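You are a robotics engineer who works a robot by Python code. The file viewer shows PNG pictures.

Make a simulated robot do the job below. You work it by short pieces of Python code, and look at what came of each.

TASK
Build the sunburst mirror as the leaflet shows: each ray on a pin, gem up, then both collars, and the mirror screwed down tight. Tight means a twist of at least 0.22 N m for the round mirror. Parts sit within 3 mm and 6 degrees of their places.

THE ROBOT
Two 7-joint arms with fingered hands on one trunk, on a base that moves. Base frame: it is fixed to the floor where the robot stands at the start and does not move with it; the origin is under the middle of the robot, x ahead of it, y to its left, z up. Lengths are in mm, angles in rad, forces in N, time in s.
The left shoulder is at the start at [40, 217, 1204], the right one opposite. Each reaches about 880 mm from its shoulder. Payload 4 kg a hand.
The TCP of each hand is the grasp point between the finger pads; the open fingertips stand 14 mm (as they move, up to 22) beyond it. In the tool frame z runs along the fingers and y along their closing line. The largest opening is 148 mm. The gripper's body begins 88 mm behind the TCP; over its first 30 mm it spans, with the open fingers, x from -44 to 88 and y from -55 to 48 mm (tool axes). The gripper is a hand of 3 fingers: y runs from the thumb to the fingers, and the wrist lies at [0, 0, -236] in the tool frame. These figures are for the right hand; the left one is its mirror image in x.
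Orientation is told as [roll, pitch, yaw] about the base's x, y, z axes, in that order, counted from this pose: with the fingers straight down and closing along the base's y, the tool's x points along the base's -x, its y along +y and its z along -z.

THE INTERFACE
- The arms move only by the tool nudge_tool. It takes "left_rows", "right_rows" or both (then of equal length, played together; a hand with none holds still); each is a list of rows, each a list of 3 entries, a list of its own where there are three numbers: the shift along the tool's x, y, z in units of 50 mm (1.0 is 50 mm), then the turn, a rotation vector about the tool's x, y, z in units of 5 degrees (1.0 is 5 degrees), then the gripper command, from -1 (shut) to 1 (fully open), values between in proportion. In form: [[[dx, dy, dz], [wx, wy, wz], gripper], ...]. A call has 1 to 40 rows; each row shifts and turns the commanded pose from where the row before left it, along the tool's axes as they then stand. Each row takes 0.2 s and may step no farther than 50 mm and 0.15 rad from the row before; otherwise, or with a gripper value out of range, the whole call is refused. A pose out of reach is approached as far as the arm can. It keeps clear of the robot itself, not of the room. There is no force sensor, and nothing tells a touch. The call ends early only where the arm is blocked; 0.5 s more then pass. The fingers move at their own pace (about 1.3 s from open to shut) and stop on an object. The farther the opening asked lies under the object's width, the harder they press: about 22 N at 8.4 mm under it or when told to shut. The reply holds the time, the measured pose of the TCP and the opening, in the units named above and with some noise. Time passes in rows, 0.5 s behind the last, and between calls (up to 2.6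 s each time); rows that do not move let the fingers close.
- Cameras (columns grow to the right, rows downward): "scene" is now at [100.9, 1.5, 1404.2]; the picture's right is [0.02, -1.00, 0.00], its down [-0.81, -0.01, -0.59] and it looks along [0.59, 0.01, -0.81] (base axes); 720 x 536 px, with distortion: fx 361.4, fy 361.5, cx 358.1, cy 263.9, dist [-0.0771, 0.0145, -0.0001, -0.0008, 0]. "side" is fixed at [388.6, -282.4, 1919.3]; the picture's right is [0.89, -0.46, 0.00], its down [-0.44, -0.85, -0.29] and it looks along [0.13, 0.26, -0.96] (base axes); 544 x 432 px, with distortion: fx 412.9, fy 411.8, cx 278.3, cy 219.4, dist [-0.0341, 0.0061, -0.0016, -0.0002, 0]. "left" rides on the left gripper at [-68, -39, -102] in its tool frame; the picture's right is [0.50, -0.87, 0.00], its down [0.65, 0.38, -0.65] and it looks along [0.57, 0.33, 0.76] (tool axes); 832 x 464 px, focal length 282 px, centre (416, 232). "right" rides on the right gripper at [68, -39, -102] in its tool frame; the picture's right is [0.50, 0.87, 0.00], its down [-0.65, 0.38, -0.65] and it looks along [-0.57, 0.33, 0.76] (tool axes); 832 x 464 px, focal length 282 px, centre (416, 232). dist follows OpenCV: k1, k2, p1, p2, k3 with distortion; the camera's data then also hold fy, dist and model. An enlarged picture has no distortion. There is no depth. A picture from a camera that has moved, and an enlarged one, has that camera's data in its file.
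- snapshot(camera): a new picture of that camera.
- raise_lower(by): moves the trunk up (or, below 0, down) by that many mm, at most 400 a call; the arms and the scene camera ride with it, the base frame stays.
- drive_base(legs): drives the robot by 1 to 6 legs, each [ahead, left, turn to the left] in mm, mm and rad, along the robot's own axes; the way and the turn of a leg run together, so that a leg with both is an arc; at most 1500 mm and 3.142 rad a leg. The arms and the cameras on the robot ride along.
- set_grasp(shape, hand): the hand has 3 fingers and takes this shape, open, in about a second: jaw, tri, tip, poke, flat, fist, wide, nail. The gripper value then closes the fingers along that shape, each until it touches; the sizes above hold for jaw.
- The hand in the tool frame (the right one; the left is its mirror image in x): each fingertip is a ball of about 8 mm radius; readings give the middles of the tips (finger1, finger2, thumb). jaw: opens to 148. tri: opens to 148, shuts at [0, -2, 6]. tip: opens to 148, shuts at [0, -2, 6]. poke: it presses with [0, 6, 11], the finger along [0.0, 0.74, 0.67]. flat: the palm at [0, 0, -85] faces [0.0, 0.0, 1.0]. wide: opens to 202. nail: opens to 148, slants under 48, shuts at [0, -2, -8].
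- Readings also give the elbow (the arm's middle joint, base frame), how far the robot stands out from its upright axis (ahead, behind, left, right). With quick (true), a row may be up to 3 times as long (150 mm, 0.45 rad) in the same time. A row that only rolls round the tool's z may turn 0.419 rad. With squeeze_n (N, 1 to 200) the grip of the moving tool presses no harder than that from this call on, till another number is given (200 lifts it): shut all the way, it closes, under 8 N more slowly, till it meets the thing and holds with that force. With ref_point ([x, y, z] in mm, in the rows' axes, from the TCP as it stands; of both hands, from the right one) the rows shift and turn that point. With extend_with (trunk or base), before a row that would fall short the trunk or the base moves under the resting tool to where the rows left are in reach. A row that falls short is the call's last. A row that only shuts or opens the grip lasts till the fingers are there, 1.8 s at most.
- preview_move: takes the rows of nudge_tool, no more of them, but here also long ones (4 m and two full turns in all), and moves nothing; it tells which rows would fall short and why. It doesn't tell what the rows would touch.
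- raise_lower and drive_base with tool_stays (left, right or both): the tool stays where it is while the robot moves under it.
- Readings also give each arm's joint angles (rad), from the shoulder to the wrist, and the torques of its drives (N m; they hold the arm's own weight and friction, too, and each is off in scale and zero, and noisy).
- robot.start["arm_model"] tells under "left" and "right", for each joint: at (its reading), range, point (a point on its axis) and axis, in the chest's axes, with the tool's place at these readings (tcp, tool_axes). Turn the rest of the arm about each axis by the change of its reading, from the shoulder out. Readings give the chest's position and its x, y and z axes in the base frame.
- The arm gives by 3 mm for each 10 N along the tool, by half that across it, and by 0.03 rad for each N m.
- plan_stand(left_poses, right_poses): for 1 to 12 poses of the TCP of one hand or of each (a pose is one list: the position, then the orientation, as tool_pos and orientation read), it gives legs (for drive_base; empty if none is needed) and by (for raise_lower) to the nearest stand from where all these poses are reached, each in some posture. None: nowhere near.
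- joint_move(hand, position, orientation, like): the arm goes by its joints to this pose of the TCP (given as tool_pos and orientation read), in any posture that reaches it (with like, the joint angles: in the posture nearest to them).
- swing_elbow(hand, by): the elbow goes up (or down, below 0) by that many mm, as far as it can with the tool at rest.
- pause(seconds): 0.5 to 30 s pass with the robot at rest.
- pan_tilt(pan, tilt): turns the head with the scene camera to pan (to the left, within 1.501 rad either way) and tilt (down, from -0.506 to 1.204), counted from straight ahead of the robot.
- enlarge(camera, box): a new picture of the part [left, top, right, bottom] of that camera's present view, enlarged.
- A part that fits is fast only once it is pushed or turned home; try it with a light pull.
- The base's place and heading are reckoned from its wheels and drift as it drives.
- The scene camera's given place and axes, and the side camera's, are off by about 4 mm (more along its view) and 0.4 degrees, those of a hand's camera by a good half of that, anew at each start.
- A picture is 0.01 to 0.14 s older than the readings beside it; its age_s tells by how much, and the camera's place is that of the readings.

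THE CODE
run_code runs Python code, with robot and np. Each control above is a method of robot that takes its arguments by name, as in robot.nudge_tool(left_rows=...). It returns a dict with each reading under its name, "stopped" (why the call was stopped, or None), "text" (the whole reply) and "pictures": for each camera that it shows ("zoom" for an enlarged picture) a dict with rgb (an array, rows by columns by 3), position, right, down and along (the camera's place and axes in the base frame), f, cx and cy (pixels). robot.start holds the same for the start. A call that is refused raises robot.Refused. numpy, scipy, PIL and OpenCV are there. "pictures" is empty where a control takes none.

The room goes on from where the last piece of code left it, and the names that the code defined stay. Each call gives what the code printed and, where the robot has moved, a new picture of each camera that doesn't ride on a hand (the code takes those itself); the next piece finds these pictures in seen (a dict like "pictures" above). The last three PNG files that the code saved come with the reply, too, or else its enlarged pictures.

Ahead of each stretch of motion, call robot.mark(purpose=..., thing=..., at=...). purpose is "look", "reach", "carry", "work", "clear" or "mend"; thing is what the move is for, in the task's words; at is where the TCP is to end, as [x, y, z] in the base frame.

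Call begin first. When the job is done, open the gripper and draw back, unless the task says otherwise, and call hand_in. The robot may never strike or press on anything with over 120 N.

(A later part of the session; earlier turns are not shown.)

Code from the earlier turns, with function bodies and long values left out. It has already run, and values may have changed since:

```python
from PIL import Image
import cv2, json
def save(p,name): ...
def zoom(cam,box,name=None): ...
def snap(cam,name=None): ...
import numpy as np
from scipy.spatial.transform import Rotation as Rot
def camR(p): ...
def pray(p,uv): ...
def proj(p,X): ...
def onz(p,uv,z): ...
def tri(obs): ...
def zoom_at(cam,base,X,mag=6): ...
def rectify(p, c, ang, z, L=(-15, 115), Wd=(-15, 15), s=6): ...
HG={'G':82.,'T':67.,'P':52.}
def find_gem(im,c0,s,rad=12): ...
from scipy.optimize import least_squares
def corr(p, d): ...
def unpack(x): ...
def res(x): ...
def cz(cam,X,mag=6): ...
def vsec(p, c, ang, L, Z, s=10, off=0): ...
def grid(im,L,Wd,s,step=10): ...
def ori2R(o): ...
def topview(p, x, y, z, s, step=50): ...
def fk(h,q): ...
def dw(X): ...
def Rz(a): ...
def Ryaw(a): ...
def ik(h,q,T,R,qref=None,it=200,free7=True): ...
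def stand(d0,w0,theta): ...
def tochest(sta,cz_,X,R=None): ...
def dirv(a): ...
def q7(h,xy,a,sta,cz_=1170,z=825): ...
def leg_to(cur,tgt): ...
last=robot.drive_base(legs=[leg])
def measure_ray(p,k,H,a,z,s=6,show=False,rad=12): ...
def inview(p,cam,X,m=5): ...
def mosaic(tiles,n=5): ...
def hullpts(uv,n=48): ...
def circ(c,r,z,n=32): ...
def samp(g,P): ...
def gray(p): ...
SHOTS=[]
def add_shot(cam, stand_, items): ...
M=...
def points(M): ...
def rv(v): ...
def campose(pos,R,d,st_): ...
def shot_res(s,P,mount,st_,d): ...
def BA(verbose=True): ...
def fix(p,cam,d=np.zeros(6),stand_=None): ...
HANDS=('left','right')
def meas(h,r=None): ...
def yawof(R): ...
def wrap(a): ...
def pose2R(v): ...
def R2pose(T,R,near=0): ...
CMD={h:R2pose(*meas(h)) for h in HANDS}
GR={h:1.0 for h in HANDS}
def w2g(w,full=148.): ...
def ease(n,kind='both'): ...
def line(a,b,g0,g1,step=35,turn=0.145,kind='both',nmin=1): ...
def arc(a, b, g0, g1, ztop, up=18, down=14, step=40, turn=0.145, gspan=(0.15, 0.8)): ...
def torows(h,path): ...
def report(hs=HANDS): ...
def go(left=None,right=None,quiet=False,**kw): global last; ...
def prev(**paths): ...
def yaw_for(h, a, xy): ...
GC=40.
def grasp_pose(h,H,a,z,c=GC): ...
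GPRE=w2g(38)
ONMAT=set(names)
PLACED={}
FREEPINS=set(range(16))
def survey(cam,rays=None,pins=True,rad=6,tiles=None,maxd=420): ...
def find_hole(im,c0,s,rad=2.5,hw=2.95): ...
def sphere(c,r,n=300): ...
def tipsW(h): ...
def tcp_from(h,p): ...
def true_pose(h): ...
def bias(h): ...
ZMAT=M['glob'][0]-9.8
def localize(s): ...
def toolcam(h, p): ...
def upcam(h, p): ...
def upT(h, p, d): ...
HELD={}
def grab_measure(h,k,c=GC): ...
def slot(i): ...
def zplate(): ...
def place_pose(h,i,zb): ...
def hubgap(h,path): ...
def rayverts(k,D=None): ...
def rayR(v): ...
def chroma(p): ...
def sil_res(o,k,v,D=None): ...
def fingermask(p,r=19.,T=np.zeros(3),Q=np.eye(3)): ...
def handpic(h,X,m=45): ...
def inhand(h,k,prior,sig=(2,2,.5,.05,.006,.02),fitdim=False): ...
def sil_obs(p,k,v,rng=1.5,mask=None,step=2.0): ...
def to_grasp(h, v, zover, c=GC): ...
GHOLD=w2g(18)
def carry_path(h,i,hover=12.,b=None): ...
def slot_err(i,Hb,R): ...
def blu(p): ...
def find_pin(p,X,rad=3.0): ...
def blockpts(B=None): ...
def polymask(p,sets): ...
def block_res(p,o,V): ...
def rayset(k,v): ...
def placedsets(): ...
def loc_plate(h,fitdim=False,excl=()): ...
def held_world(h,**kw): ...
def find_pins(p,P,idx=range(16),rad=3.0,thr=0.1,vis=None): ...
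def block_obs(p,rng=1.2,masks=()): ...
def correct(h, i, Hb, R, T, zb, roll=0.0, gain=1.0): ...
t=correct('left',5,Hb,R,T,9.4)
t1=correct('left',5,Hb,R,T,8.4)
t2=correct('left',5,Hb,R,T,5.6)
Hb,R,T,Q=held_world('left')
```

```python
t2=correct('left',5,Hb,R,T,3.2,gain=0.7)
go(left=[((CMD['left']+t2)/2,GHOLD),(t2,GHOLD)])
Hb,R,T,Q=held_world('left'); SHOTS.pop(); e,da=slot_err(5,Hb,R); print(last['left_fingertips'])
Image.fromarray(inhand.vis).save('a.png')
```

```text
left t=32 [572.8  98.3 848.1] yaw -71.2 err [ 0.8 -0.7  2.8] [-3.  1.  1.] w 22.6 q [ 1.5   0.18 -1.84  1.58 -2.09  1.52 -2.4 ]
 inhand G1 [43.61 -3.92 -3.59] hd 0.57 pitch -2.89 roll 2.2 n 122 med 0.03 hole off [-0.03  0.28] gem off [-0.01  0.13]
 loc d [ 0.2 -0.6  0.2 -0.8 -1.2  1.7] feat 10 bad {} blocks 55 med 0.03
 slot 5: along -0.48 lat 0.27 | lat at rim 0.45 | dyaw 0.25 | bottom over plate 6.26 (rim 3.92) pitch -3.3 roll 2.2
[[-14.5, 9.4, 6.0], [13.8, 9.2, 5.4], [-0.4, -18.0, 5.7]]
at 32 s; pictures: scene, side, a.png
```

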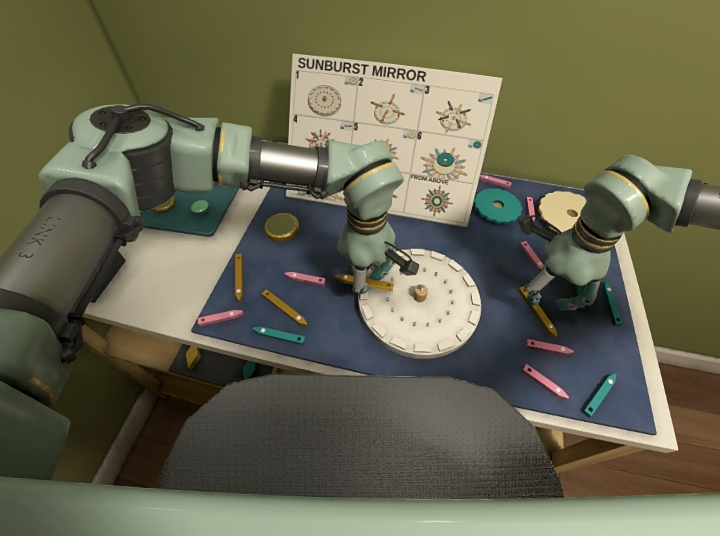

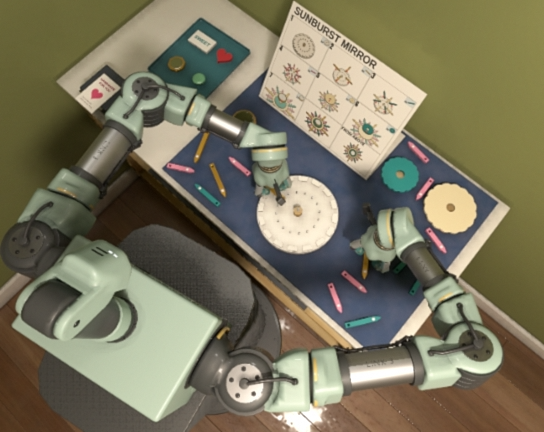

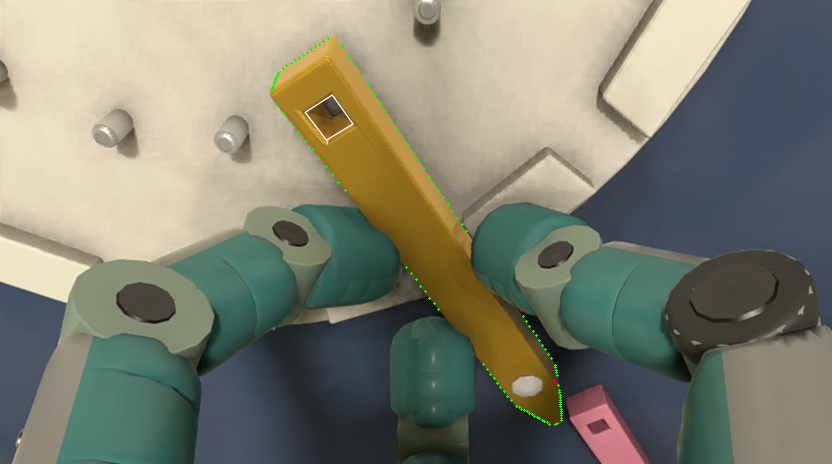

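```python
GREL=w2g(29)
robot.mark(purpose='clear',thing='gold ray',at=CMD['left'][:3].tolist())
go(left=[(CMD['left'].copy(),GREL)])
k,v=HELD['left']; v=v.copy(); v[2]=-10; v[4:]=0
v=inhand('left',k,v,sig=(3,3,4,.05,.1,.1)); HELD['left']=(k,v)
Hb,R,T,Q=held_world('left'); SHOTS.pop(); e,da=slot_err(5,Hb,R); print(last['left_fingertips'])
Image.fromarray(inhand.vis).save('a.png'); _=zoom('scene',[325,245,425,320],'b.png')
```

```text
left t=33 [573.   98.2 847.7] yaw -71.2 err [ 1.  -0.8  2.4] [-3.  1.  2.] w 28.6 q [ 1.5   0.18 -1.84  1.58 -2.09  1.52 -2.4 ]
 inhand G1 [43.05 -6.04 -1.97] hd -2.61 pitch -8.53 roll -0.9 n 122 med 0.03 hole off [0.26 0.71] gem off [0.02 0.16]
 inhand G1 [43.06 -6.04 -1.95] hd -2.64 pitch -8.56 roll -0.6 n 122 med 0.03 hole off [0.28 0.29] gem off None
 loc d [ 0.2 -0.6  0.3 -0.8 -1.2  1.8] feat 10 bad {} blocks 53 med 0.03
 slot 5: along -0.98 lat 1.92 | lat at rim -0.19 | dyaw -2.99 | bottom over plate 7.51 (rim 1.14) pitch -8.9 roll -0.5
[[-17.1, 10.2, 4.6], [17.4, 10.0, 5.0], [-0.5, -20.4, 4.6]]
at 33 s; pictures: scene, side, a.png, b.png
```

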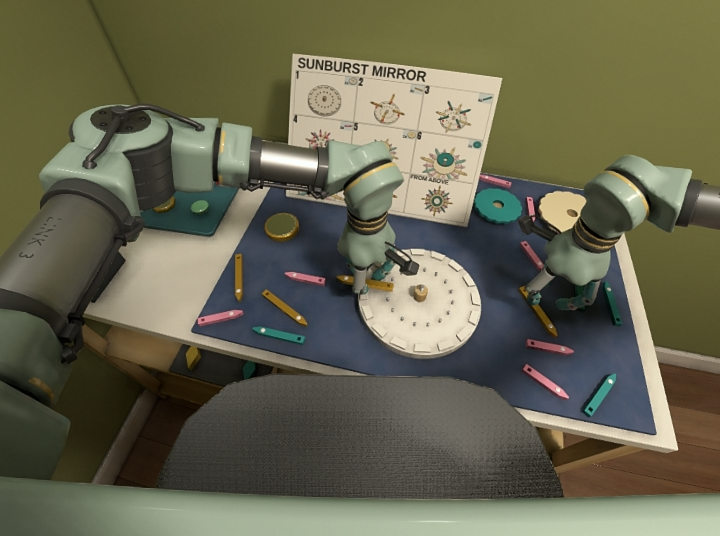

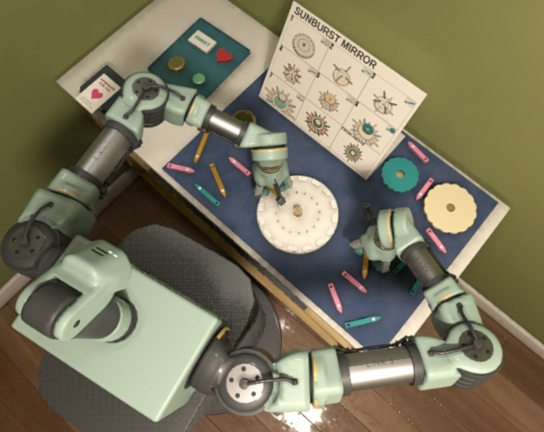

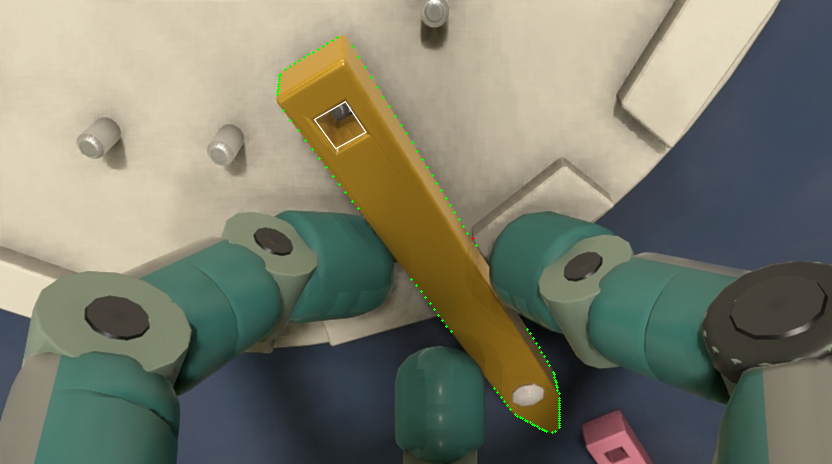

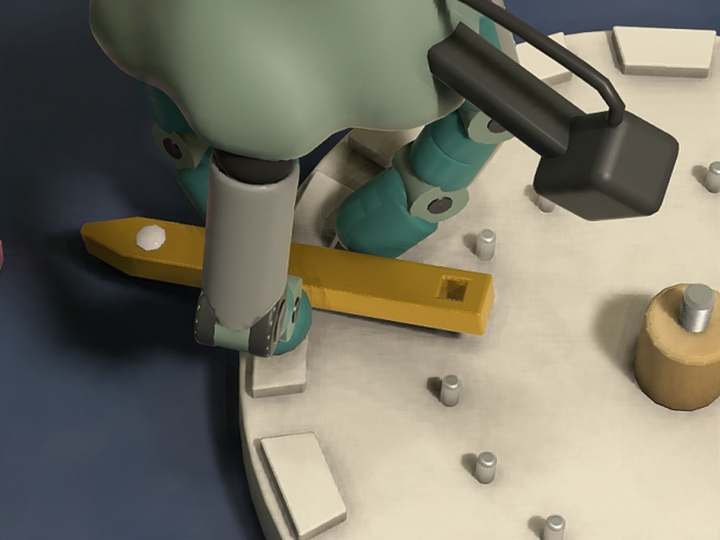

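```python
P=points(M); X=P['pin5']
d=loc_plate('left'); SHOTS.pop()
s=survey('scene',pins=True); ds=localize(s); SHOTS.pop()
k,v=HELD['left']; T,Q=upT('left',snap('left'),d); Rw=Q@rayR(v); Hw=T+Q@v[:3]
ims=[]
for cam,dd in (('left',d),('scene',ds),('side',np.zeros(6))):
    p=fix(zoom_at(cam,fix(snap(cam),cam),[X+[0,0,4]],9),cam,dd); im=p['rgb'].copy()
    for Y,c in ((circ(X,1.55,X[2]+.4),(255,0,0)),(circ(X,2.38,X[2]-8.6),(255,0,0)),(Hw+np.array([[3,3,0],[3,-3,0],[-3,-3,0],[-3,3,0]])@Rw.T,(255,255,255)),(Hw+np.array([[3,3,-9.8],[3,-3,-9.8],[-3,-3,-9.8],[-3,3,-9.8]])@Rw.T,(0,255,255))):
        cv2.polylines(im,[np.round(proj(p,Y)*16).astype(np.int32)],True,c,1,cv2.LINE_AA,4)
    for u in proj(p,Hw+rayverts(k)@Rw.T): cv2.circle(im,(int(u[0]),int(u[1])),1,(0,0,255),-1)
    ims.append((im,p['rgb']))
Image.fromarray(np.hstack([ims[0][0][:,150:700],ims[0][1][:,150:700]])).save('a.png'); Image.fromarray(np.hstack([ims[1][0][120:420,150:570],ims[1][1][120:420,150:570]])).resize((1260,450)).save('b.png')
```

```text
loc d [ 0.2 -0.7  0.3 -1.  -1.2  1.7] feat 10 bad {} blocks 53 med 0.03
at 33 s; pictures: a.png, b.png
```

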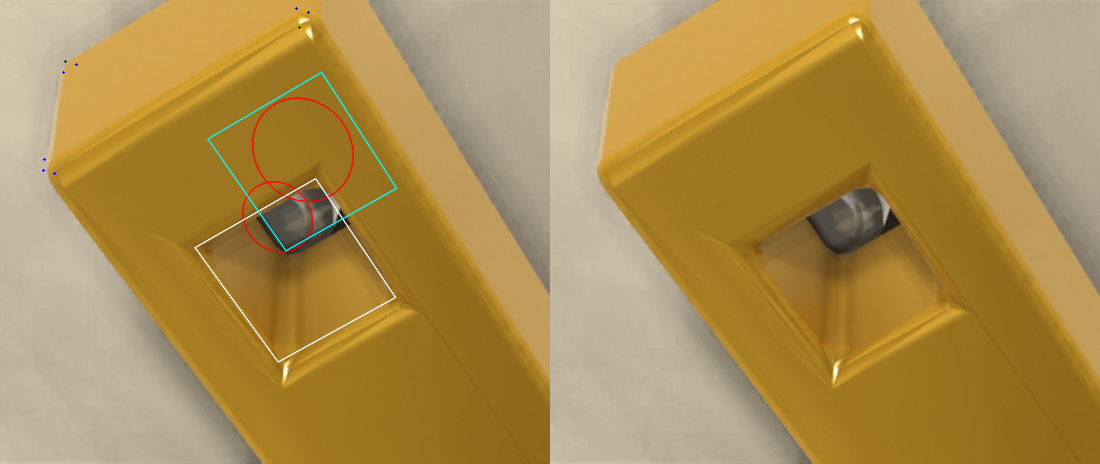

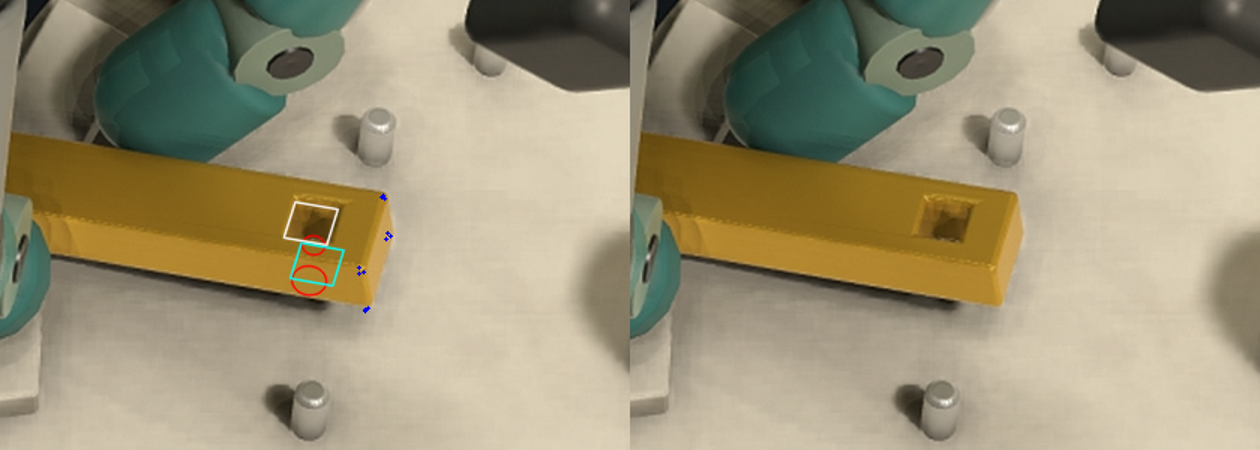

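```python
def feat(p,k,v,rad=2.5):
    L=HG[k[0]]; s=8; R=rayR(v); g0=v[:3]+R@[L,0,M['glob'][1]]
    im,back=rectify(p,v[:2],v[3],v[2],L=(-15,15),Wd=(-14,14),s=s); ho=find_hole(im,(15*s,14*s),s,rad=rad)
    Oh=proj(p,back(ho[0],ho[1]))[0] if ho[2]>0.3 else None
    im,back=rectify(p,g0[:2],v[3],g0[2],L=(-15,15),Wd=(-14,14),s=s); g=find_gem(im,(15*s,14*s),s,4)
    return Oh,(proj(p,back(g[0],g[1]))[0] if g is not None and g[2]>38 else None)
def handmask(p,hs):
    ms=[]
    for h,T,Q,r in hs:
        ms.append(fingermask(p,r,T,Q))
    return lambda U: np.all([m(U) for m in ms],axis=0) if ms else np.ones(len(U),bool)
def fit_ray(k,v0,views,sig=(3,3,3,.1,.1,.1)):
    # views: (picture with corrected pose, mask)
    v=np.array(v0,float); L=HG[k[0]]; x=np.r_[v,np.zeros(len(views))]
    for rng in (2.0,1.2,0.8):
        O=[(sil_obs(p,k,x[:6],rng,m),)+feat(p,k,x[:6],rng+.5) for p,m in views]
        def f(x):
            v=x[:6]; r=[(v-v0)/sig,x[6:]/0.12]; g0=v[:3]+rayR(v)@[L,0,M['glob'][1]]
            for j,((p,m),(o,Oh,Og)) in enumerate(zip(views,O)):
                kk=p['f']/((v[:3]-p['position'])@p['along'])
                if len(o['U']): r.append((sil_res(o,k,v)+x[6+j])/0.3)
                if Oh is not None: r.append((proj(p,v[:3])[0]-Oh)/kk/(0.35 if k[0]=='G' else .15))
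                if Og is not None: r.append((proj(p,g0)[0]-Og)/kk/0.2)
            return np.concatenate(r)
        x=least_squares(f,x,loss='cauchy',f_scale=1.2).x
    v=x[:6]; fit_ray.vis=[]
    for (p,m),(o,Oh,Og) in zip(views,O):
        im=p['rgb'].copy()
        if len(o['U']):
            for u,r_ in zip(o['U'],sil_res(o,k,v)): cv2.circle(im,(int(round(u[0])),int(round(u[1]))),1,(0,255,0) if abs(r_)<.35 else (255,0,0),-1)
        cv2.polylines(im,[np.round(proj(p,v[:3]+np.array([[3,3,0],[3,-3,0],[-3,-3,0],[-3,3,0]])@rayR(v).T)*16).astype(np.int32)],True,(255,255,255),1,cv2.LINE_AA,4)
        fit_ray.vis.append(im)
    print(' fit',k,'edge bias',x[6:].round(2),'n',[len(o[0]['U']) for o in O],'feat',[(o[1] is not None,o[2] is not None) for o in O])
    return v
def scene_d():
    s=survey('scene',pins=True); d=localize(s); SHOTS.pop(); return d
def R2v(H,R): return np.r_[H,np.arctan2(R[1,0],R[0,0]),np.arcsin(R[2,0]),np.arctan2(R[2,1],R[2,2])]
def two_view(h,k,vw,d=None,sig=(3,3,3,.1,.1,.1)):
    if d is None: d=loc_plate(h); SHOTS.pop()
    T,Q=upT(h,snap(h),d); X=rayset(k,vw); r=8+last[h+'_width']/2
    p1=fix(handpic(h,(X-T)@Q,14),h,d); p2=fix(zoom_at('scene',fix(snap('scene'),'scene'),X,6),'scene',scene_d())
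    v=fit_ray(k,vw,[(p,handmask(p,[(h,T,Q,r)])) for p in (p1,p2)],sig); R=rayR(v)
    return v,v[:3]-9.8*R[:,2],R,T,Q
vw,Hb,R,T,Q=two_view('left','G1',R2v(Hw,Rw),d); slot_err(5,Hb,R); print('tcp over plate',T[2]-zplate())
Image.fromarray(fit_ray.vis[1]).save('a.png')
```

```text
fit G1 edge bias [-0.04 -0.02] n [133, 117] feat [(True, True), (True, True)]
 slot 5: along -1.33 lat 2.50 | lat at rim 0.15 | dyaw -3.33 | bottom over plate 9.47 (rim 2.47) pitch -9.8 roll -1.6
tcp over plate 18.854439850690824
at 33 s; pictures: a.png
```

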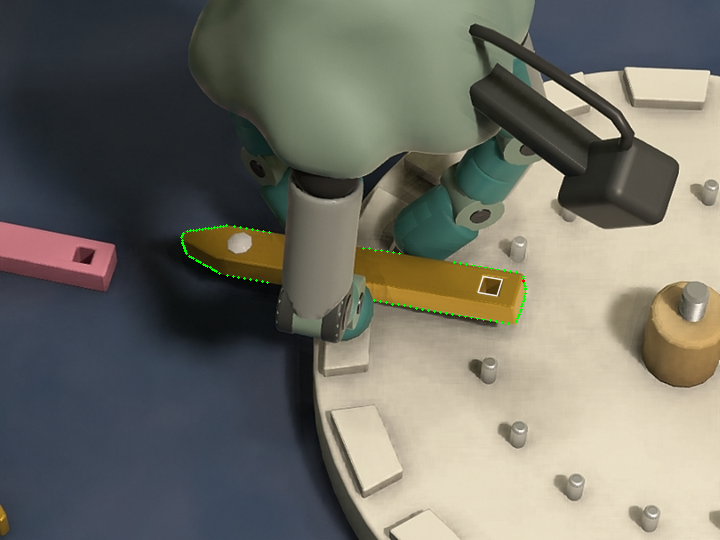

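```python
xy,a=slot(5); al=np.r_[dirv(a),0]; la=np.r_[dirv(a+np.pi/2),0]
tipW=T+Q@np.array([18.3,10.8,-15.0]); goal=vw[:3]+14*R[:,0]
dlt=goal-tipW; print(dlt)
c0=CMD['left'].copy(); ad=lambda d: c0+np.r_[d,0,0,0]
up=np.array([0,0,dlt[2]+3]); 
p=[(ad(up*.4),GREL),(ad(up*.85),GREL),(ad(up+np.r_[dlt[:2]*.3,0]),GREL),(ad(up+np.r_[dlt[:2]*.8,0]),GREL),(ad(dlt+[0,0,2]),GREL),(ad(dlt+[0,0,0]),GREL),(ad(dlt+[0,0,-1.2]),GREL)]
robot.mark(purpose='mend',thing='gold ray',at=p[-1][0][:3].tolist())
go(left=p)
vw,Hb,R,T,Q=two_view('left','G1',vw); slot_err(5,Hb,R); print('tcp over plate',T[2]-zplate(),last['left_fingertips'],'tip over ray',(T+Q@np.array([18.3,10.8,-15.0])-vw[:3])@R)
Image.fromarray(fit_ray.vis[0]).save('a.png');Image.fromarray(fit_ray.vis[1]).save('b.png')
```

```text
[-12.4  -15.91  12.77]
left t=35 [560.9  83.9 858.1] yaw -71.2 err [1.3 0.8 1.2] [-3.  1.  1.] w 29.9 q [ 1.52  0.18 -1.84  1.65 -2.1   1.53 -2.34]
 loc d [ 1.  -0.1  0.5 -0.7 -0.7 -0.3] feat 10 bad {} blocks 47 med 0.03
 fit G1 edge bias [ 0.   -0.01] n [121, 110] feat [(True, True), (True, True)]
 slot 5: along -0.48 lat -0.33 | lat at rim -0.42 | dyaw -0.11 | bottom over plate 0.12 (rim 0.10) pitch -0.0 roll -1.7
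tcp over plate 29.08194325761974 [[-18.4, 10.9, 5.5], [18.9, 10.2, 6.2], [-0.4, -21.9, 4.8]] tip over ray [15.75  0.73  4.31]
at 35 s; pictures: scene, side, a.png, b.png
```

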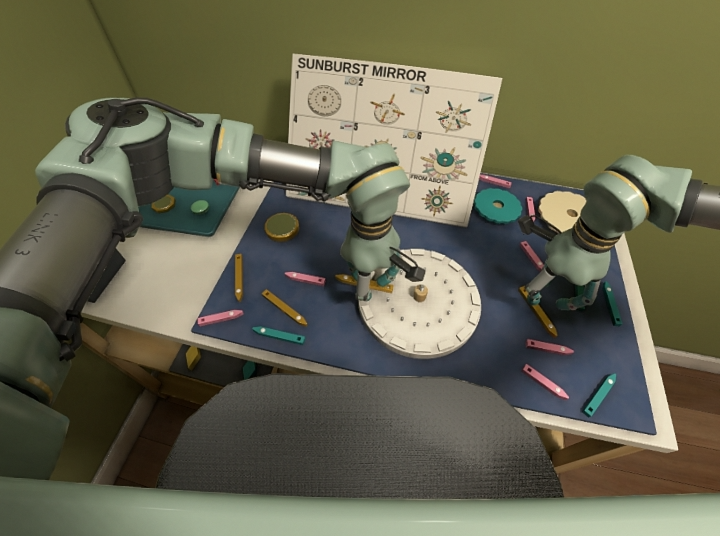

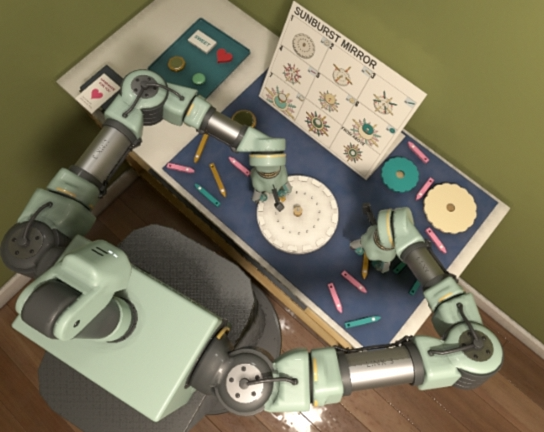

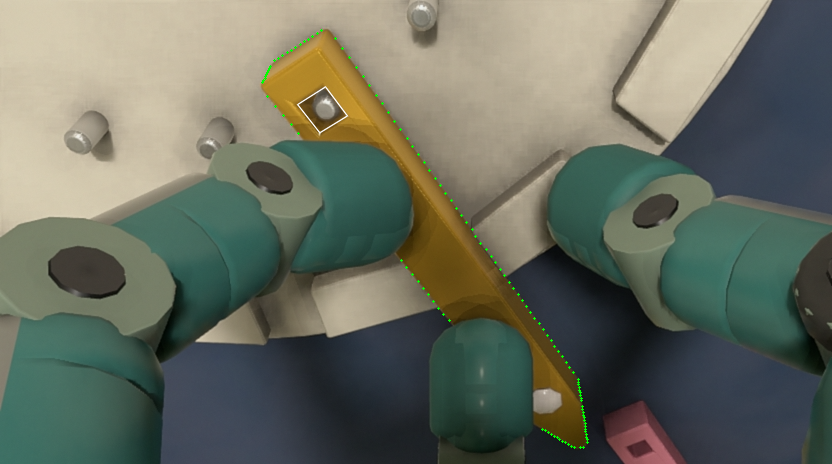

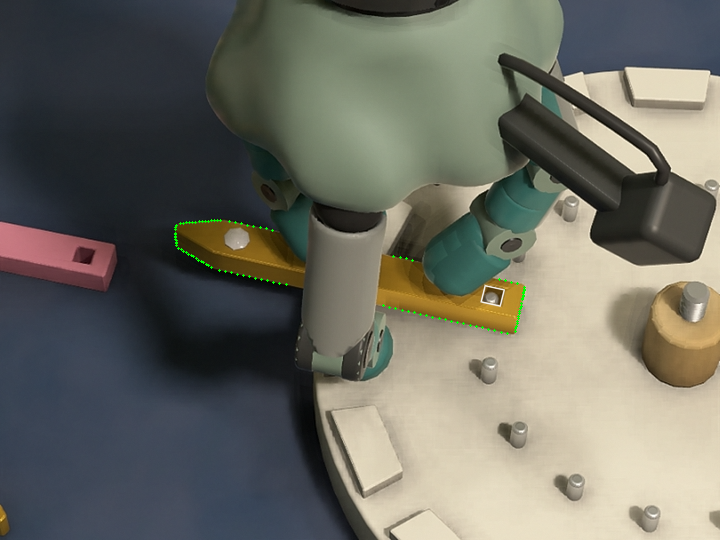

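```python
def fit_ray(k,v0,views,sig=(3,3,3,.1,.1,.1),prior=None,quiet=False):
    v=np.array(v0,float); L=HG[k[0]]; x=np.r_[v,np.zeros(len(views))]; sig=np.array(sig,float)
    for rng in (2.5,1.3,0.8):
        O=[(sil_obs(p,k,x[:6],rng,m),)+feat(p,k,x[:6],rng+.5) for p,m in views]
        def f(x):
            v=x[:6]; r=[]; g0=v[:3]+rayR(v)@[L,0,M['glob'][1]]
            for j,((p,m),(o,Oh,Og)) in enumerate(zip(views,O)):
                kk=p['f']/((v[:3]-p['position'])@p['along'])
                if len(o['U']): r.append((sil_res(o,k,v)+x[6+j])/0.35)
                if Oh is not None: r.append((proj(p,v[:3])[0]-Oh)/kk/(0.35 if k[0]=='G' else .12))
                if Og is not None: r.append((proj(p,g0)[0]-Og)/kk/0.15)
            r=np.concatenate(r) if r else np.zeros(0); r=np.sign(r)*1.2*np.sqrt(np.log1p((r/1.2)**2))
            return np.r_[r,(v-v0)/sig,x[6:]/0.15,prior(v) if prior else []]
        x=least_squares(f,x).x
    v=x[:6]; fit_ray.vis=[]; med=[]
    for j,((p,m),(o,Oh,Og)) in enumerate(zip(views,O)):
        im=p['rgb'].copy()
        if len(o['U']):
            rs=sil_res(o,k,v)+x[6+j]; med.append(round(float(np.median(np.abs(rs))),2))
            for u,r_ in zip(o['U'],rs): cv2.circle(im,(int(round(u[0])),int(round(u[1]))),1,(0,255,0) if abs(r_)<.35 else (255,0,0),-1)
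        cv2.polylines(im,[np.round(proj(p,v[:3]+np.array([[3,3,0],[3,-3,0],[-3,-3,0],[-3,3,0]])@rayR(v).T)*16).astype(np.int32)],True,(255,255,255),1,cv2.LINE_AA,4)
        fit_ray.vis.append(im)
    fit_ray.q=([len(o[0]['U']) for o in O],med)
    if not quiet or max(med+[0])>0.12 or fit_ray.q[0][0]<40: print(' fit',k,'bias',x[6:].round(2),'n',fit_ray.q[0],'med',med,'feat',[(o[1] is not None,o[2] is not None) for o in O])
    return v
HD0={'right':0.,'left':np.pi}
def see(h,k,v0,sig=(3,3,3,.05,.03,.05),prior=None,quiet=False):
    p=upcam(h,handpic(h,rayset(k,v0),14)); v=fit_ray(k,v0,[(p,fingermask(p,8+last[h+'_width']/2))],sig,prior,quiet=True)
    if not quiet: print(' in hand',k,v[:3].round(2),'hd %.2f pitch %.2f roll %.1f'%(np.degrees(wrap(v[3]-HD0[h])),np.degrees(v[4]),np.degrees(v[5])),fit_ray.q)
    return v
def seated(k,i,vw=None):
    xy,a=slot(i); ONMAT.discard(k); FREEPINS.discard(i)
    for s in SHOTS: pass
    M['ray'][k+'s']=np.r_[xy,a] if vw is None else np.r_[vw[:2],vw[3]]; PLACED[i]=k+'s'
seated('G1',5,vw); del HELD['left']
BIAS={'left':np.array([1.0,0.3,1.7,0,.003,.002]),'right':np.array([1.0,0.65,1.0,0,.001,.005])}
YOFF=-5.3
def reach_path(h,k,c=GC,zover=17.0,ztop=None,g0=None,up=20):
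    t=grasp_pose(h,M['ray'][k][:2],M['ray'][k][2],ZMAT+zover,c)-BIAS[h]; hov=t+[0,0,22,0,0,0]
    g0=GR[h] if g0 is None else g0
    p=arc(CMD[h],hov,g0,GPRE,max(CMD[h][2]+up+5,hov[2]) if ztop is None else ztop,up=up,step=35,gspan=(0.1,0.5))
    return p[:-1]+[(hov-[0,0,f,0,0,0],GPRE) for f in (3,12,19,22)],t
def expect(h,k):
    T,Q=upT(h,snap(h),np.zeros(6)); r=M['ray'][k]
    v=R2v(Q.T@(np.r_[r[:2],M['glob'][0]]-T),Q.T@Rz(r[2])); v[3]=HD0[h]+wrap(v[3]-HD0[h]); return v
ZMAT=M['glob'][0]-9.8
pl,tl=reach_path('left','G3')
tr=grasp_pose('right',M['ray']['G4'][:2],M['ray']['G4'][2],ZMAT+17)-BIAS['right']; pr=line(CMD['right'],tr,GPRE,GPRE,step=12)
pr=[(CMD['right'].copy(),GPRE)]*(len(pl)-len(pr))+pr
print(len(pl),tl,prev(left=pl)[:60])
robot.mark(purpose='reach',thing='gold rays',at=tl[:3].tolist())
go(left=pl,right=pr)
vl=see('left','G3',expect('left','G3')); a=fit_ray.vis[0]; vr=see('right','G4',expect('right','G4'))
Image.fromarray(np.hstack([a[:,150:700],fit_ray.vis[0][:,150:700]])).save('a.png')
```

```text
27 [445.36 203.7  823.63   1.49  -0.    -0.  ] every row is in reach
left fingertips at the last pose, as n
left t=41 [446.3 204.8 825.7] yaw 85.4 err [0.9 1.1 2.1] [-0.  0.  7.] w 37.8 q [ 1.13  0.64 -1.45  1.96 -2.57  1.91  0.04]
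right t=41 [ 713.7 -197.1  824.4] yaw 233.1 err [1.  1.4 0.1] [ 2. -2. -2.] w 37.2 q [ 1.53  1.01 -2.    1.89 -2.14  1.35 -1.39]
 in hand G3 [39.97 -4.41 -6.82] hd 0.14 pitch -0.27 roll 3.0 ([155], [0.07])
 in hand G4 [-40.01  -4.02  -7.41] hd -0.22 pitch 0.36 roll -0.6 ([154], [0.04])
at 41 s; pictures: scene, side, a.png
```

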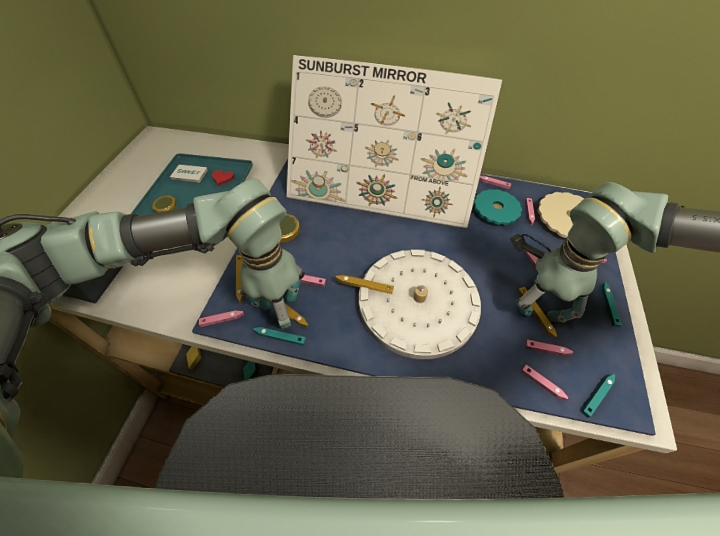

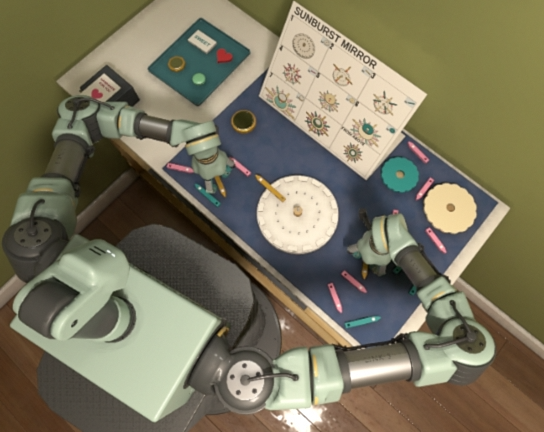

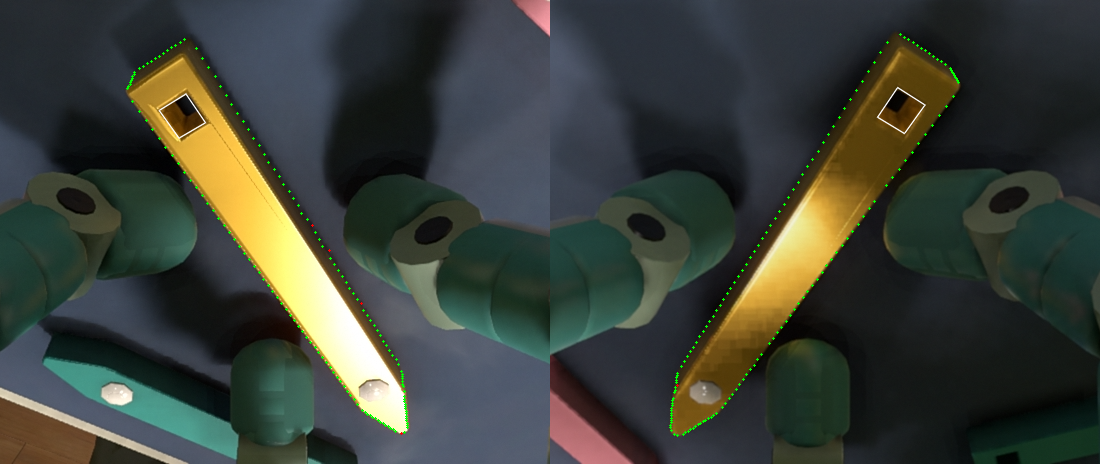

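```python
YOFF=-4.75
ZT={'left':14.7,'right':14.7}
def close_path(h,v,c=GC):
    t=to_grasp(h,v,ZT[h],c); return [(t,GPRE),(t,GPRE),(t,GHOLD)]
ANCH={}
def after_close(h,k,v,c=GC):
    ONMAT.discard(k); v=v.copy(); v[1]=-4.4; v[2]=9.8-ZT[h]-.4; v[3]=HD0[h]
    v=see(h,k,v,sig=(3,3,3,.05,.008,.03)); HELD[h]=(k,v); ANCH[h]=v.copy(); print('  tips',last[h+'_fingertips'],'w',last[h+'_width'],'tcp over mat %.1f'%(9.8-v[2]-c*v[4]))
    return v
go(left=close_path('left',vl),right=close_path('right',vr),squeeze_n=2)
vl=after_close('left','G3',vl); a=fit_ray.vis[0]; vr=after_close('right','G4',vr)
Image.fromarray(np.hstack([a[:,150:700],fit_ray.vis[0][:,150:700]])).save('a.png')
```

```text
left t=43 [445.2 204.  824.7] yaw 85.4 err [0.1 0.3 3.2] [-3.  0.  5.] w 20.7 q [ 1.13  0.64 -1.45  1.96 -2.57  1.91  0.04]
right t=43 [ 713.8 -195.7  823.6] yaw 232.9 err [0.6 3.1 1.5] [1. 2. 3.] w 21.9 q [ 1.52  1.01 -1.99  1.88 -2.13  1.34 -1.4 ]
 in hand G3 [39.83 -3.7  -5.24] hd 0.45 pitch -0.15 roll 2.2 ([121], [0.04])
  tips [[-14.6, 8.8, 5.5], [14.3, 9.2, 5.3], [0.0, -18.1, 6.0]] w 20.7 tcp over mat 15.1
 in hand G4 [-39.11  -2.85  -5.77] hd -1.75 pitch 0.31 roll -1.0 ([124], [0.05])
  tips [[14.7, 8.8, 5.2], [-13.1, 7.9, 4.6], [-0.5, -18.0, 4.8]] w 21.9 tcp over mat 15.4
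at 43 s; pictures: scene, side, a.png
```

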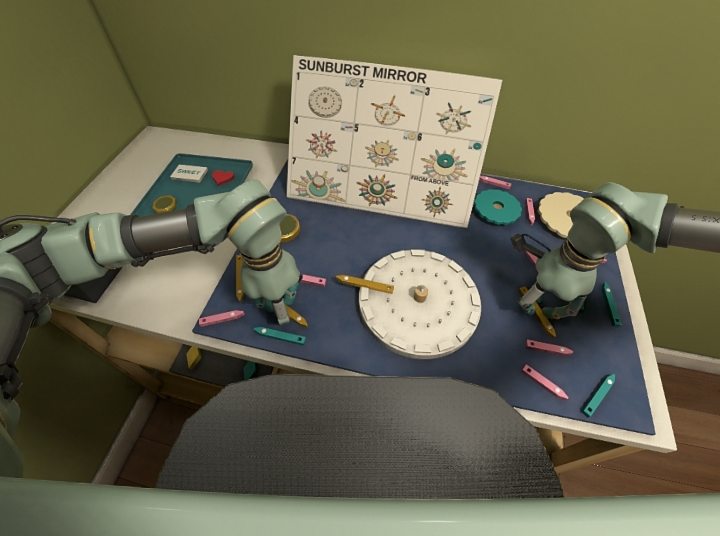

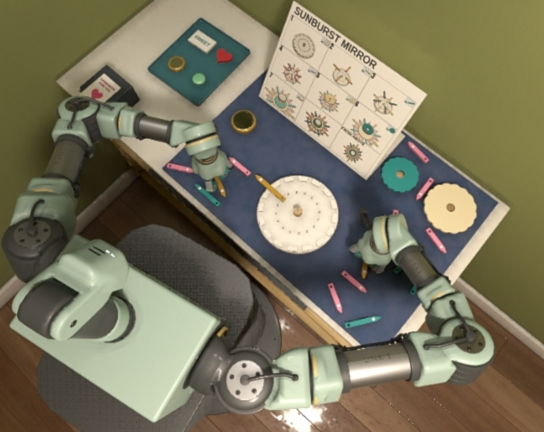

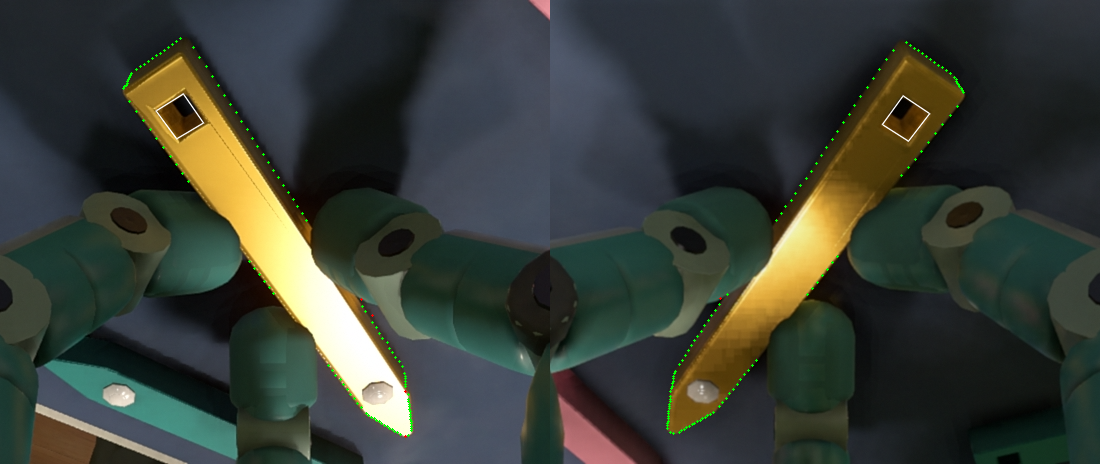

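```python
PITCH=np.radians(4.0)
def place_pose(h,i,zb,pitch=None):
    pitch=PITCH if pitch is None else pitch
    k,v=HELD[h]; xy,a=slot(i); y,q7_,e=yaw_for(h,a-wrap(v[3]-HD0[h]),xy+40*dirv(a))
    if abs(q7_)>2.9 or e>.5: print('WARN q7',np.degrees(q7_),e)
    w=-pitch*dirv(a+np.pi/2); Q=rv(np.r_[w,0])@Rz(y)
    return np.r_[np.r_[xy,zb]-Q@(v[:3]-[0,0,9.8]),y,w]
def carry_path(h,i,hover=12.8):
    t=place_pose(h,i,zplate()+hover)-BIAS[h]; g=GR[h]
    p=arc(CMD[h],t,g,g,t[2]+9,up=24,step=30)
    if hubgap(h,p)<40: p=arc(CMD[h],t,g,g,t[2]+40,up=30,step=30)
    return p,t
def where(h,i,contact=False,c=GC,quiet=False):
    k,v=HELD[h]; a=ANCH[h]; zg=lambda v: v[2]+c*np.sin(v[4])
    v=see(h,k,v,sig=(3,3,3,.05,.1,.1),prior=lambda v:[(zg(v)-zg(a))/(0.08),(v[4]-a[4])/(0.015 if contact else 0.003),(v[5]-a[5])/.03],quiet=quiet); HELD[h]=(k,v)
    n=len(SHOTS); d=loc_plate(h); where.shot=SHOTS[n:]; del SHOTS[n:]
    T,Q=upT(h,snap(h),d); R=Q@rayR(v); Hb=T+Q@v[:3]-9.8*R[:,2]; slot_err(i,Hb,R); where.d=d
    where.vw=R2v(T+Q@v[:3],R)
    return Hb,R,T,Q
def correct(h,i,Hb,R,T,zb,gain=1.0):
    xy,a=slot(i); da=wrap(a-np.arctan2(R[1,0],R[0,0]))
    if abs(da)<0.003: da=0
    Tn=np.r_[Hb[:2]+gain*(xy-Hb[:2]),zplate()+zb]+Rz(da)@(T-Hb)
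    return CMD[h]+np.r_[Tn-T,da,0,0]
FREEPINS.discard(13)
p,t=carry_path('right',13); print(len(p),hubgap('right',p))
robot.mark(purpose='carry',thing='gold ray',at=t[:3].tolist())
go(right=p)
st_=where('right',13)
Image.fromarray(fit_ray.vis[0]).save('a.png'); Image.fromarray(loc_plate.vis).save('b.png')
```

```text
12 50.11970618266868
right t=47 [639.2 -92.2 858.6] yaw 291.0 err [1.8 0.1 0.4] [2. 2. 5.] w 21.6 q [ 1.66  0.68 -2.07  2.   -2.12  1.43 -2.01]
 in hand G4 [-38.84  -2.38  -5.57] hd -2.73 pitch -0.05 roll -2.5 ([107], [0.08])
 loc d [-0.5 -0.6 -0.6  0.1 -0.3 -2.1] feat 6 bad {} blocks 60 med 0.04
 slot 13: along 0.94 lat 0.00 | lat at rim -0.59 | dyaw -0.82 | bottom over plate 12.67 (rim 15.52) pitch 4.0 roll -2.3
at 47 s; pictures: scene, side, a.png, b.png
```

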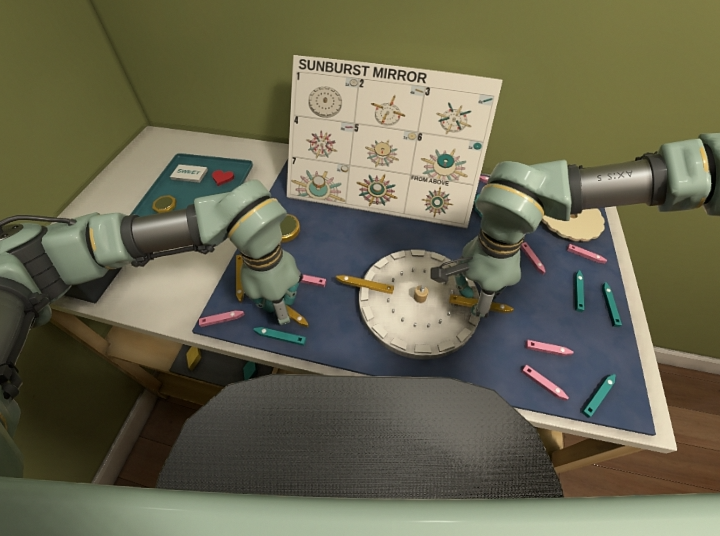

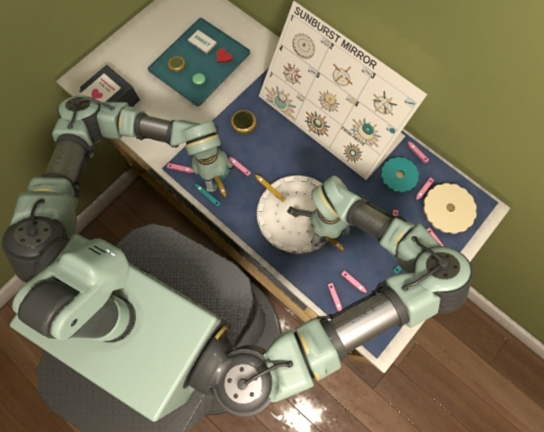

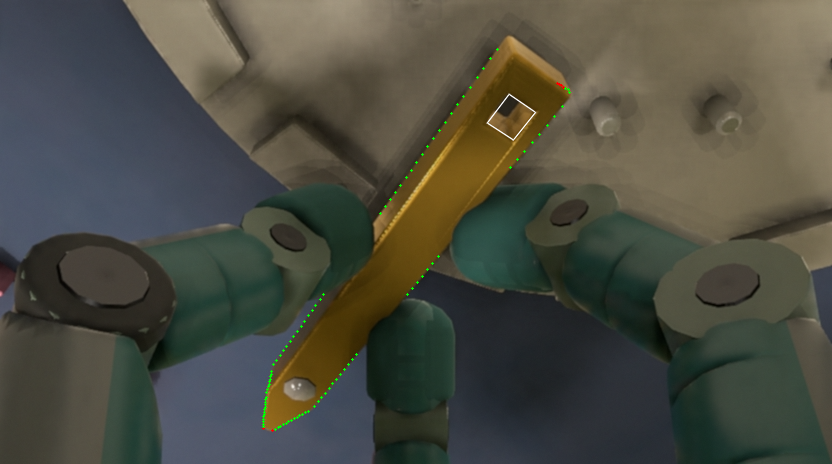

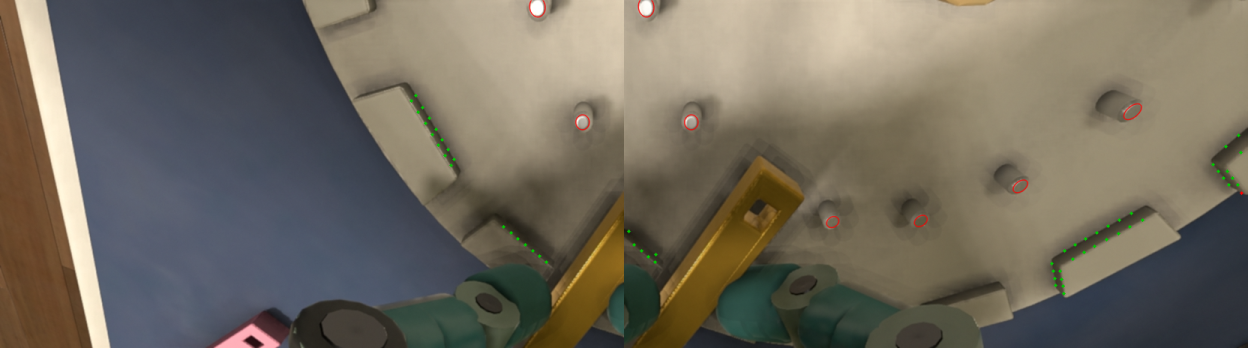

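```python
LOG=[]
def step(h,i,zb,gain=1.0,contact=False,n=None,quiet=True):
    global st_
    t=correct(h,i,*st_[:3],zb,gain); c0=CMD[h].copy(); T0=st_[2]; dz=abs(t[2]-c0[2])
    n=n or (1 if dz<1.5 else 2 if dz<5 else 3); p=[]
    for j in range(n):
        v=t.copy(); v[2]=c0[2]+(t[2]-c0[2])*(j+1)/n; p.append((v,GR[h]))
    go(**{h:p},quiet=True)
    st_=where(h,i,contact,quiet=quiet); LOG.append((h,(t-c0)[:3],st_[2]-T0)); print('  cmd',(t-c0)[:3].round(2),'got',(st_[2]-T0).round(2))
    return st_
step('right',13,10.0)
Image.fromarray(fit_ray.vis[0][:232,300:700]).save('a.png')
```

```text
loc d [-0.9 -0.6 -0.4  1.4  1.3 -1. ] feat 6 bad {} blocks 58 med 0.04
 slot 13: along -1.63 lat 1.34 | lat at rim 1.09 | dyaw -0.36 | bottom over plate 9.64 (rim 12.52) pitch 4.0 roll -1.4
  cmd [ 0.18  1.13 -2.67] got [ 0.75  2.64 -2.98]
at 48 s; pictures: scene, side, a.png
```

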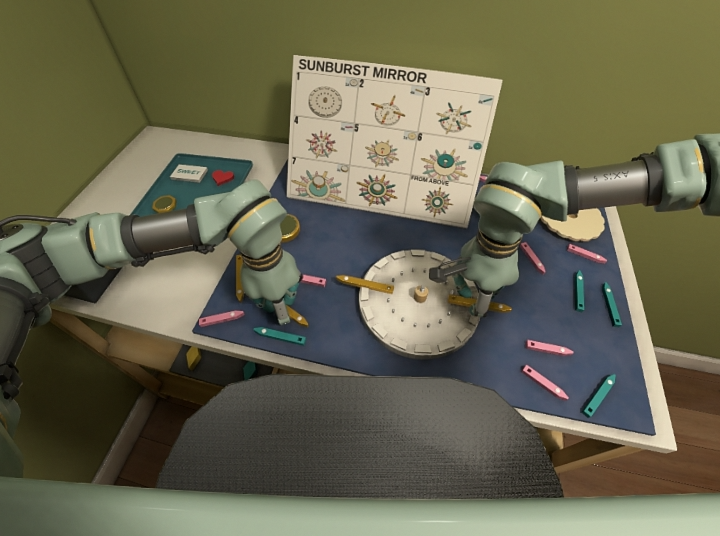

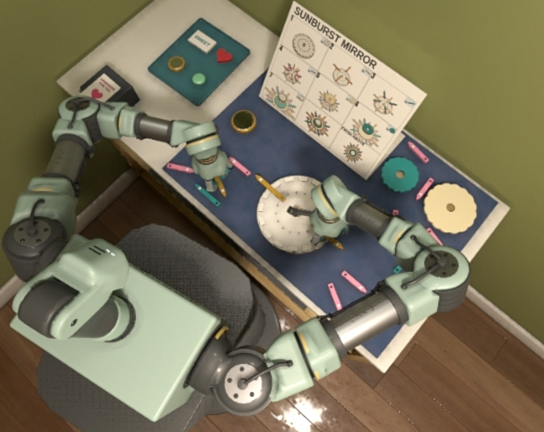

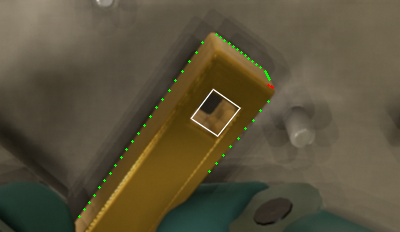

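```python
HIST={'left':[],'right':[]}
_go=go
def go(left=None,right=None,quiet=False,**kw):
    c0={h:CMD[h].copy() for h in HANDS}; q0={h:np.array(last[h+'_joint angles']) for h in HANDS}
    r=_go(left,right,quiet,**kw)
    for h,p in (('left',left),('right',right)):
        if p: HIST[h].append(dict(c0=c0[h],path=[v for v,g in p],q0=q0[h],q=np.array(r[h+'_joint angles']),tau=np.array(r[h+'_joint torques']),read=meas(h),head=r['robot x, y, heading'][2],cz=r['chest position'][2]))
    return r
_where=where
def where(h,i,*a,**k):
    r=_where(h,i,*a,**k)
    if HIST[h]: HIST[h][-1]['true']=(r[2],r[3])
    return r
T0,Q0=st_[2:]
step('right',13,9.7,gain=0.8); print(Rot.from_matrix(st_[3]@Q0.T).as_rotvec()*1000,HIST['right'][-1]['q']-HIST['right'][-1]['q0'])
Image.fromarray(fit_ray.vis[0][:232,300:700]).save('a.png')
```

```text
loc d [-2.  -0.1 -0.5  0.5 -0.  -0.2] feat 6 bad {} blocks 65 med 0.04
 slot 13: along -0.03 lat -0.65 | lat at rim -0.52 | dyaw 0.19 | bottom over plate 9.32 (rim 12.19) pitch 4.0 roll -1.7
  cmd [-0.37 -1.48  0.06] got [-1.04 -1.93 -0.35]
[0.28 1.32 9.44] [ 0.    0.   -0.    0.01 -0.   -0.   -0.01]
at 48 s; pictures: scene, side, a.png
```

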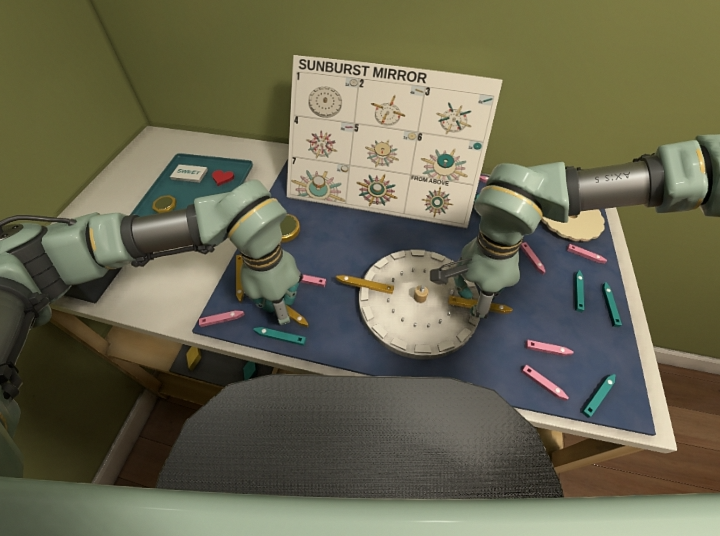

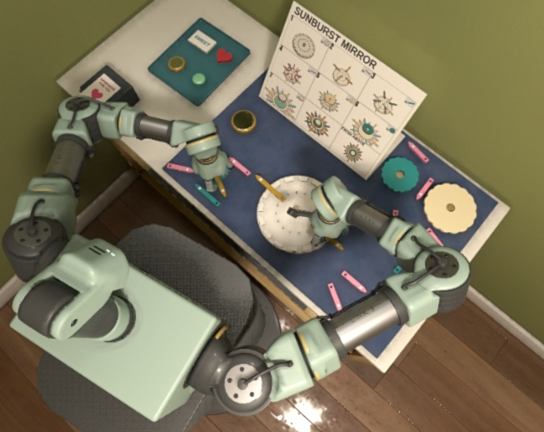

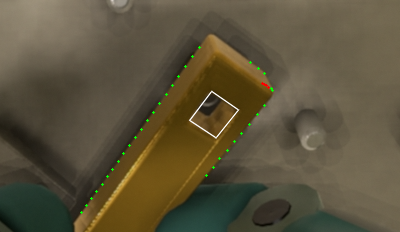

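```python
SAMP={}
def note_bias(h,T,Q): SAMP.setdefault(h,[]).append(np.r_[T-CMD[h][:3],wrap(R2pose(T,Q@np.diag([-1.,1,-1]))[3]-CMD[h][3])])
SAMP['right']=[]; note_bias('right',*st_[2:]); b=SAMP['right'][0]
SAMP['right']=[b-np.r_[LOG[-1][2]-LOG[-1][1],0.003]-np.r_[LOG[-2][2]-LOG[-2][1],-0.008],b-np.r_[LOG[-1][2]-LOG[-1][1],0.003],b]
def aim(h,i,zb,st):
    Hb,R,T,Q=st; xy,a=slot(i); da=wrap(a-np.arctan2(R[1,0],R[0,0]))
    Tn=np.r_[xy,zplate()+zb]+Rz(da)@(T-Hb); S=np.array(SAMP[h]); w=np.ones(len(S)); w[0]=0.7 if len(S)>1 else 1
    j=S[-1]-(w@S)/w.sum()
    return CMD[h]+np.r_[Tn-T+j[:3],da+j[3],0,0]
def sink(h,i,zb,per=1.3):
    global st_
    t=aim(h,i,zb,st_); c0=CMD[h].copy(); n=max(1,int(round((c0[2]-t[2])/per))); p=[]
    for j in range(n):
        v=t.copy(); v[2]=c0[2]+(t[2]-c0[2])*(j+1)/n; p.append((v,GR[h]))
    go(**{h:p},quiet=True); T0=st_[2]
    st_=where(h,i,contact=zb<9,quiet=zb>=9); note_bias(h,*st_[2:]); print('  cmd',(t-c0)[:3].round(2),'got',(st_[2]-T0).round(2),'tcp over plate %.1f'%(st_[2][2]-zplate()))
sink('right',13,1.2)
Image.fromarray(fit_ray.vis[0]).save('a.png')
```

```text
in hand G4 [-38.    -2.31  -0.77] hd -2.68 pitch -6.92 roll -2.1 ([121], [0.07])
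 loc d [ 0.2 -0.5  0.5  0.1  0.4 -0.2] feat 4 bad {} blocks 43 med 0.04
 slot 13: along -0.81 lat -0.16 | lat at rim -0.01 | dyaw 0.21 | bottom over plate 7.03 (rim 4.99) pitch -2.8 roll -2.1
  cmd [ 0.24  0.24 -8.45] got [ 0.23  0.49 -7.13] tcp over plate 20.3
at 50 s; pictures: scene, side, a.png
```

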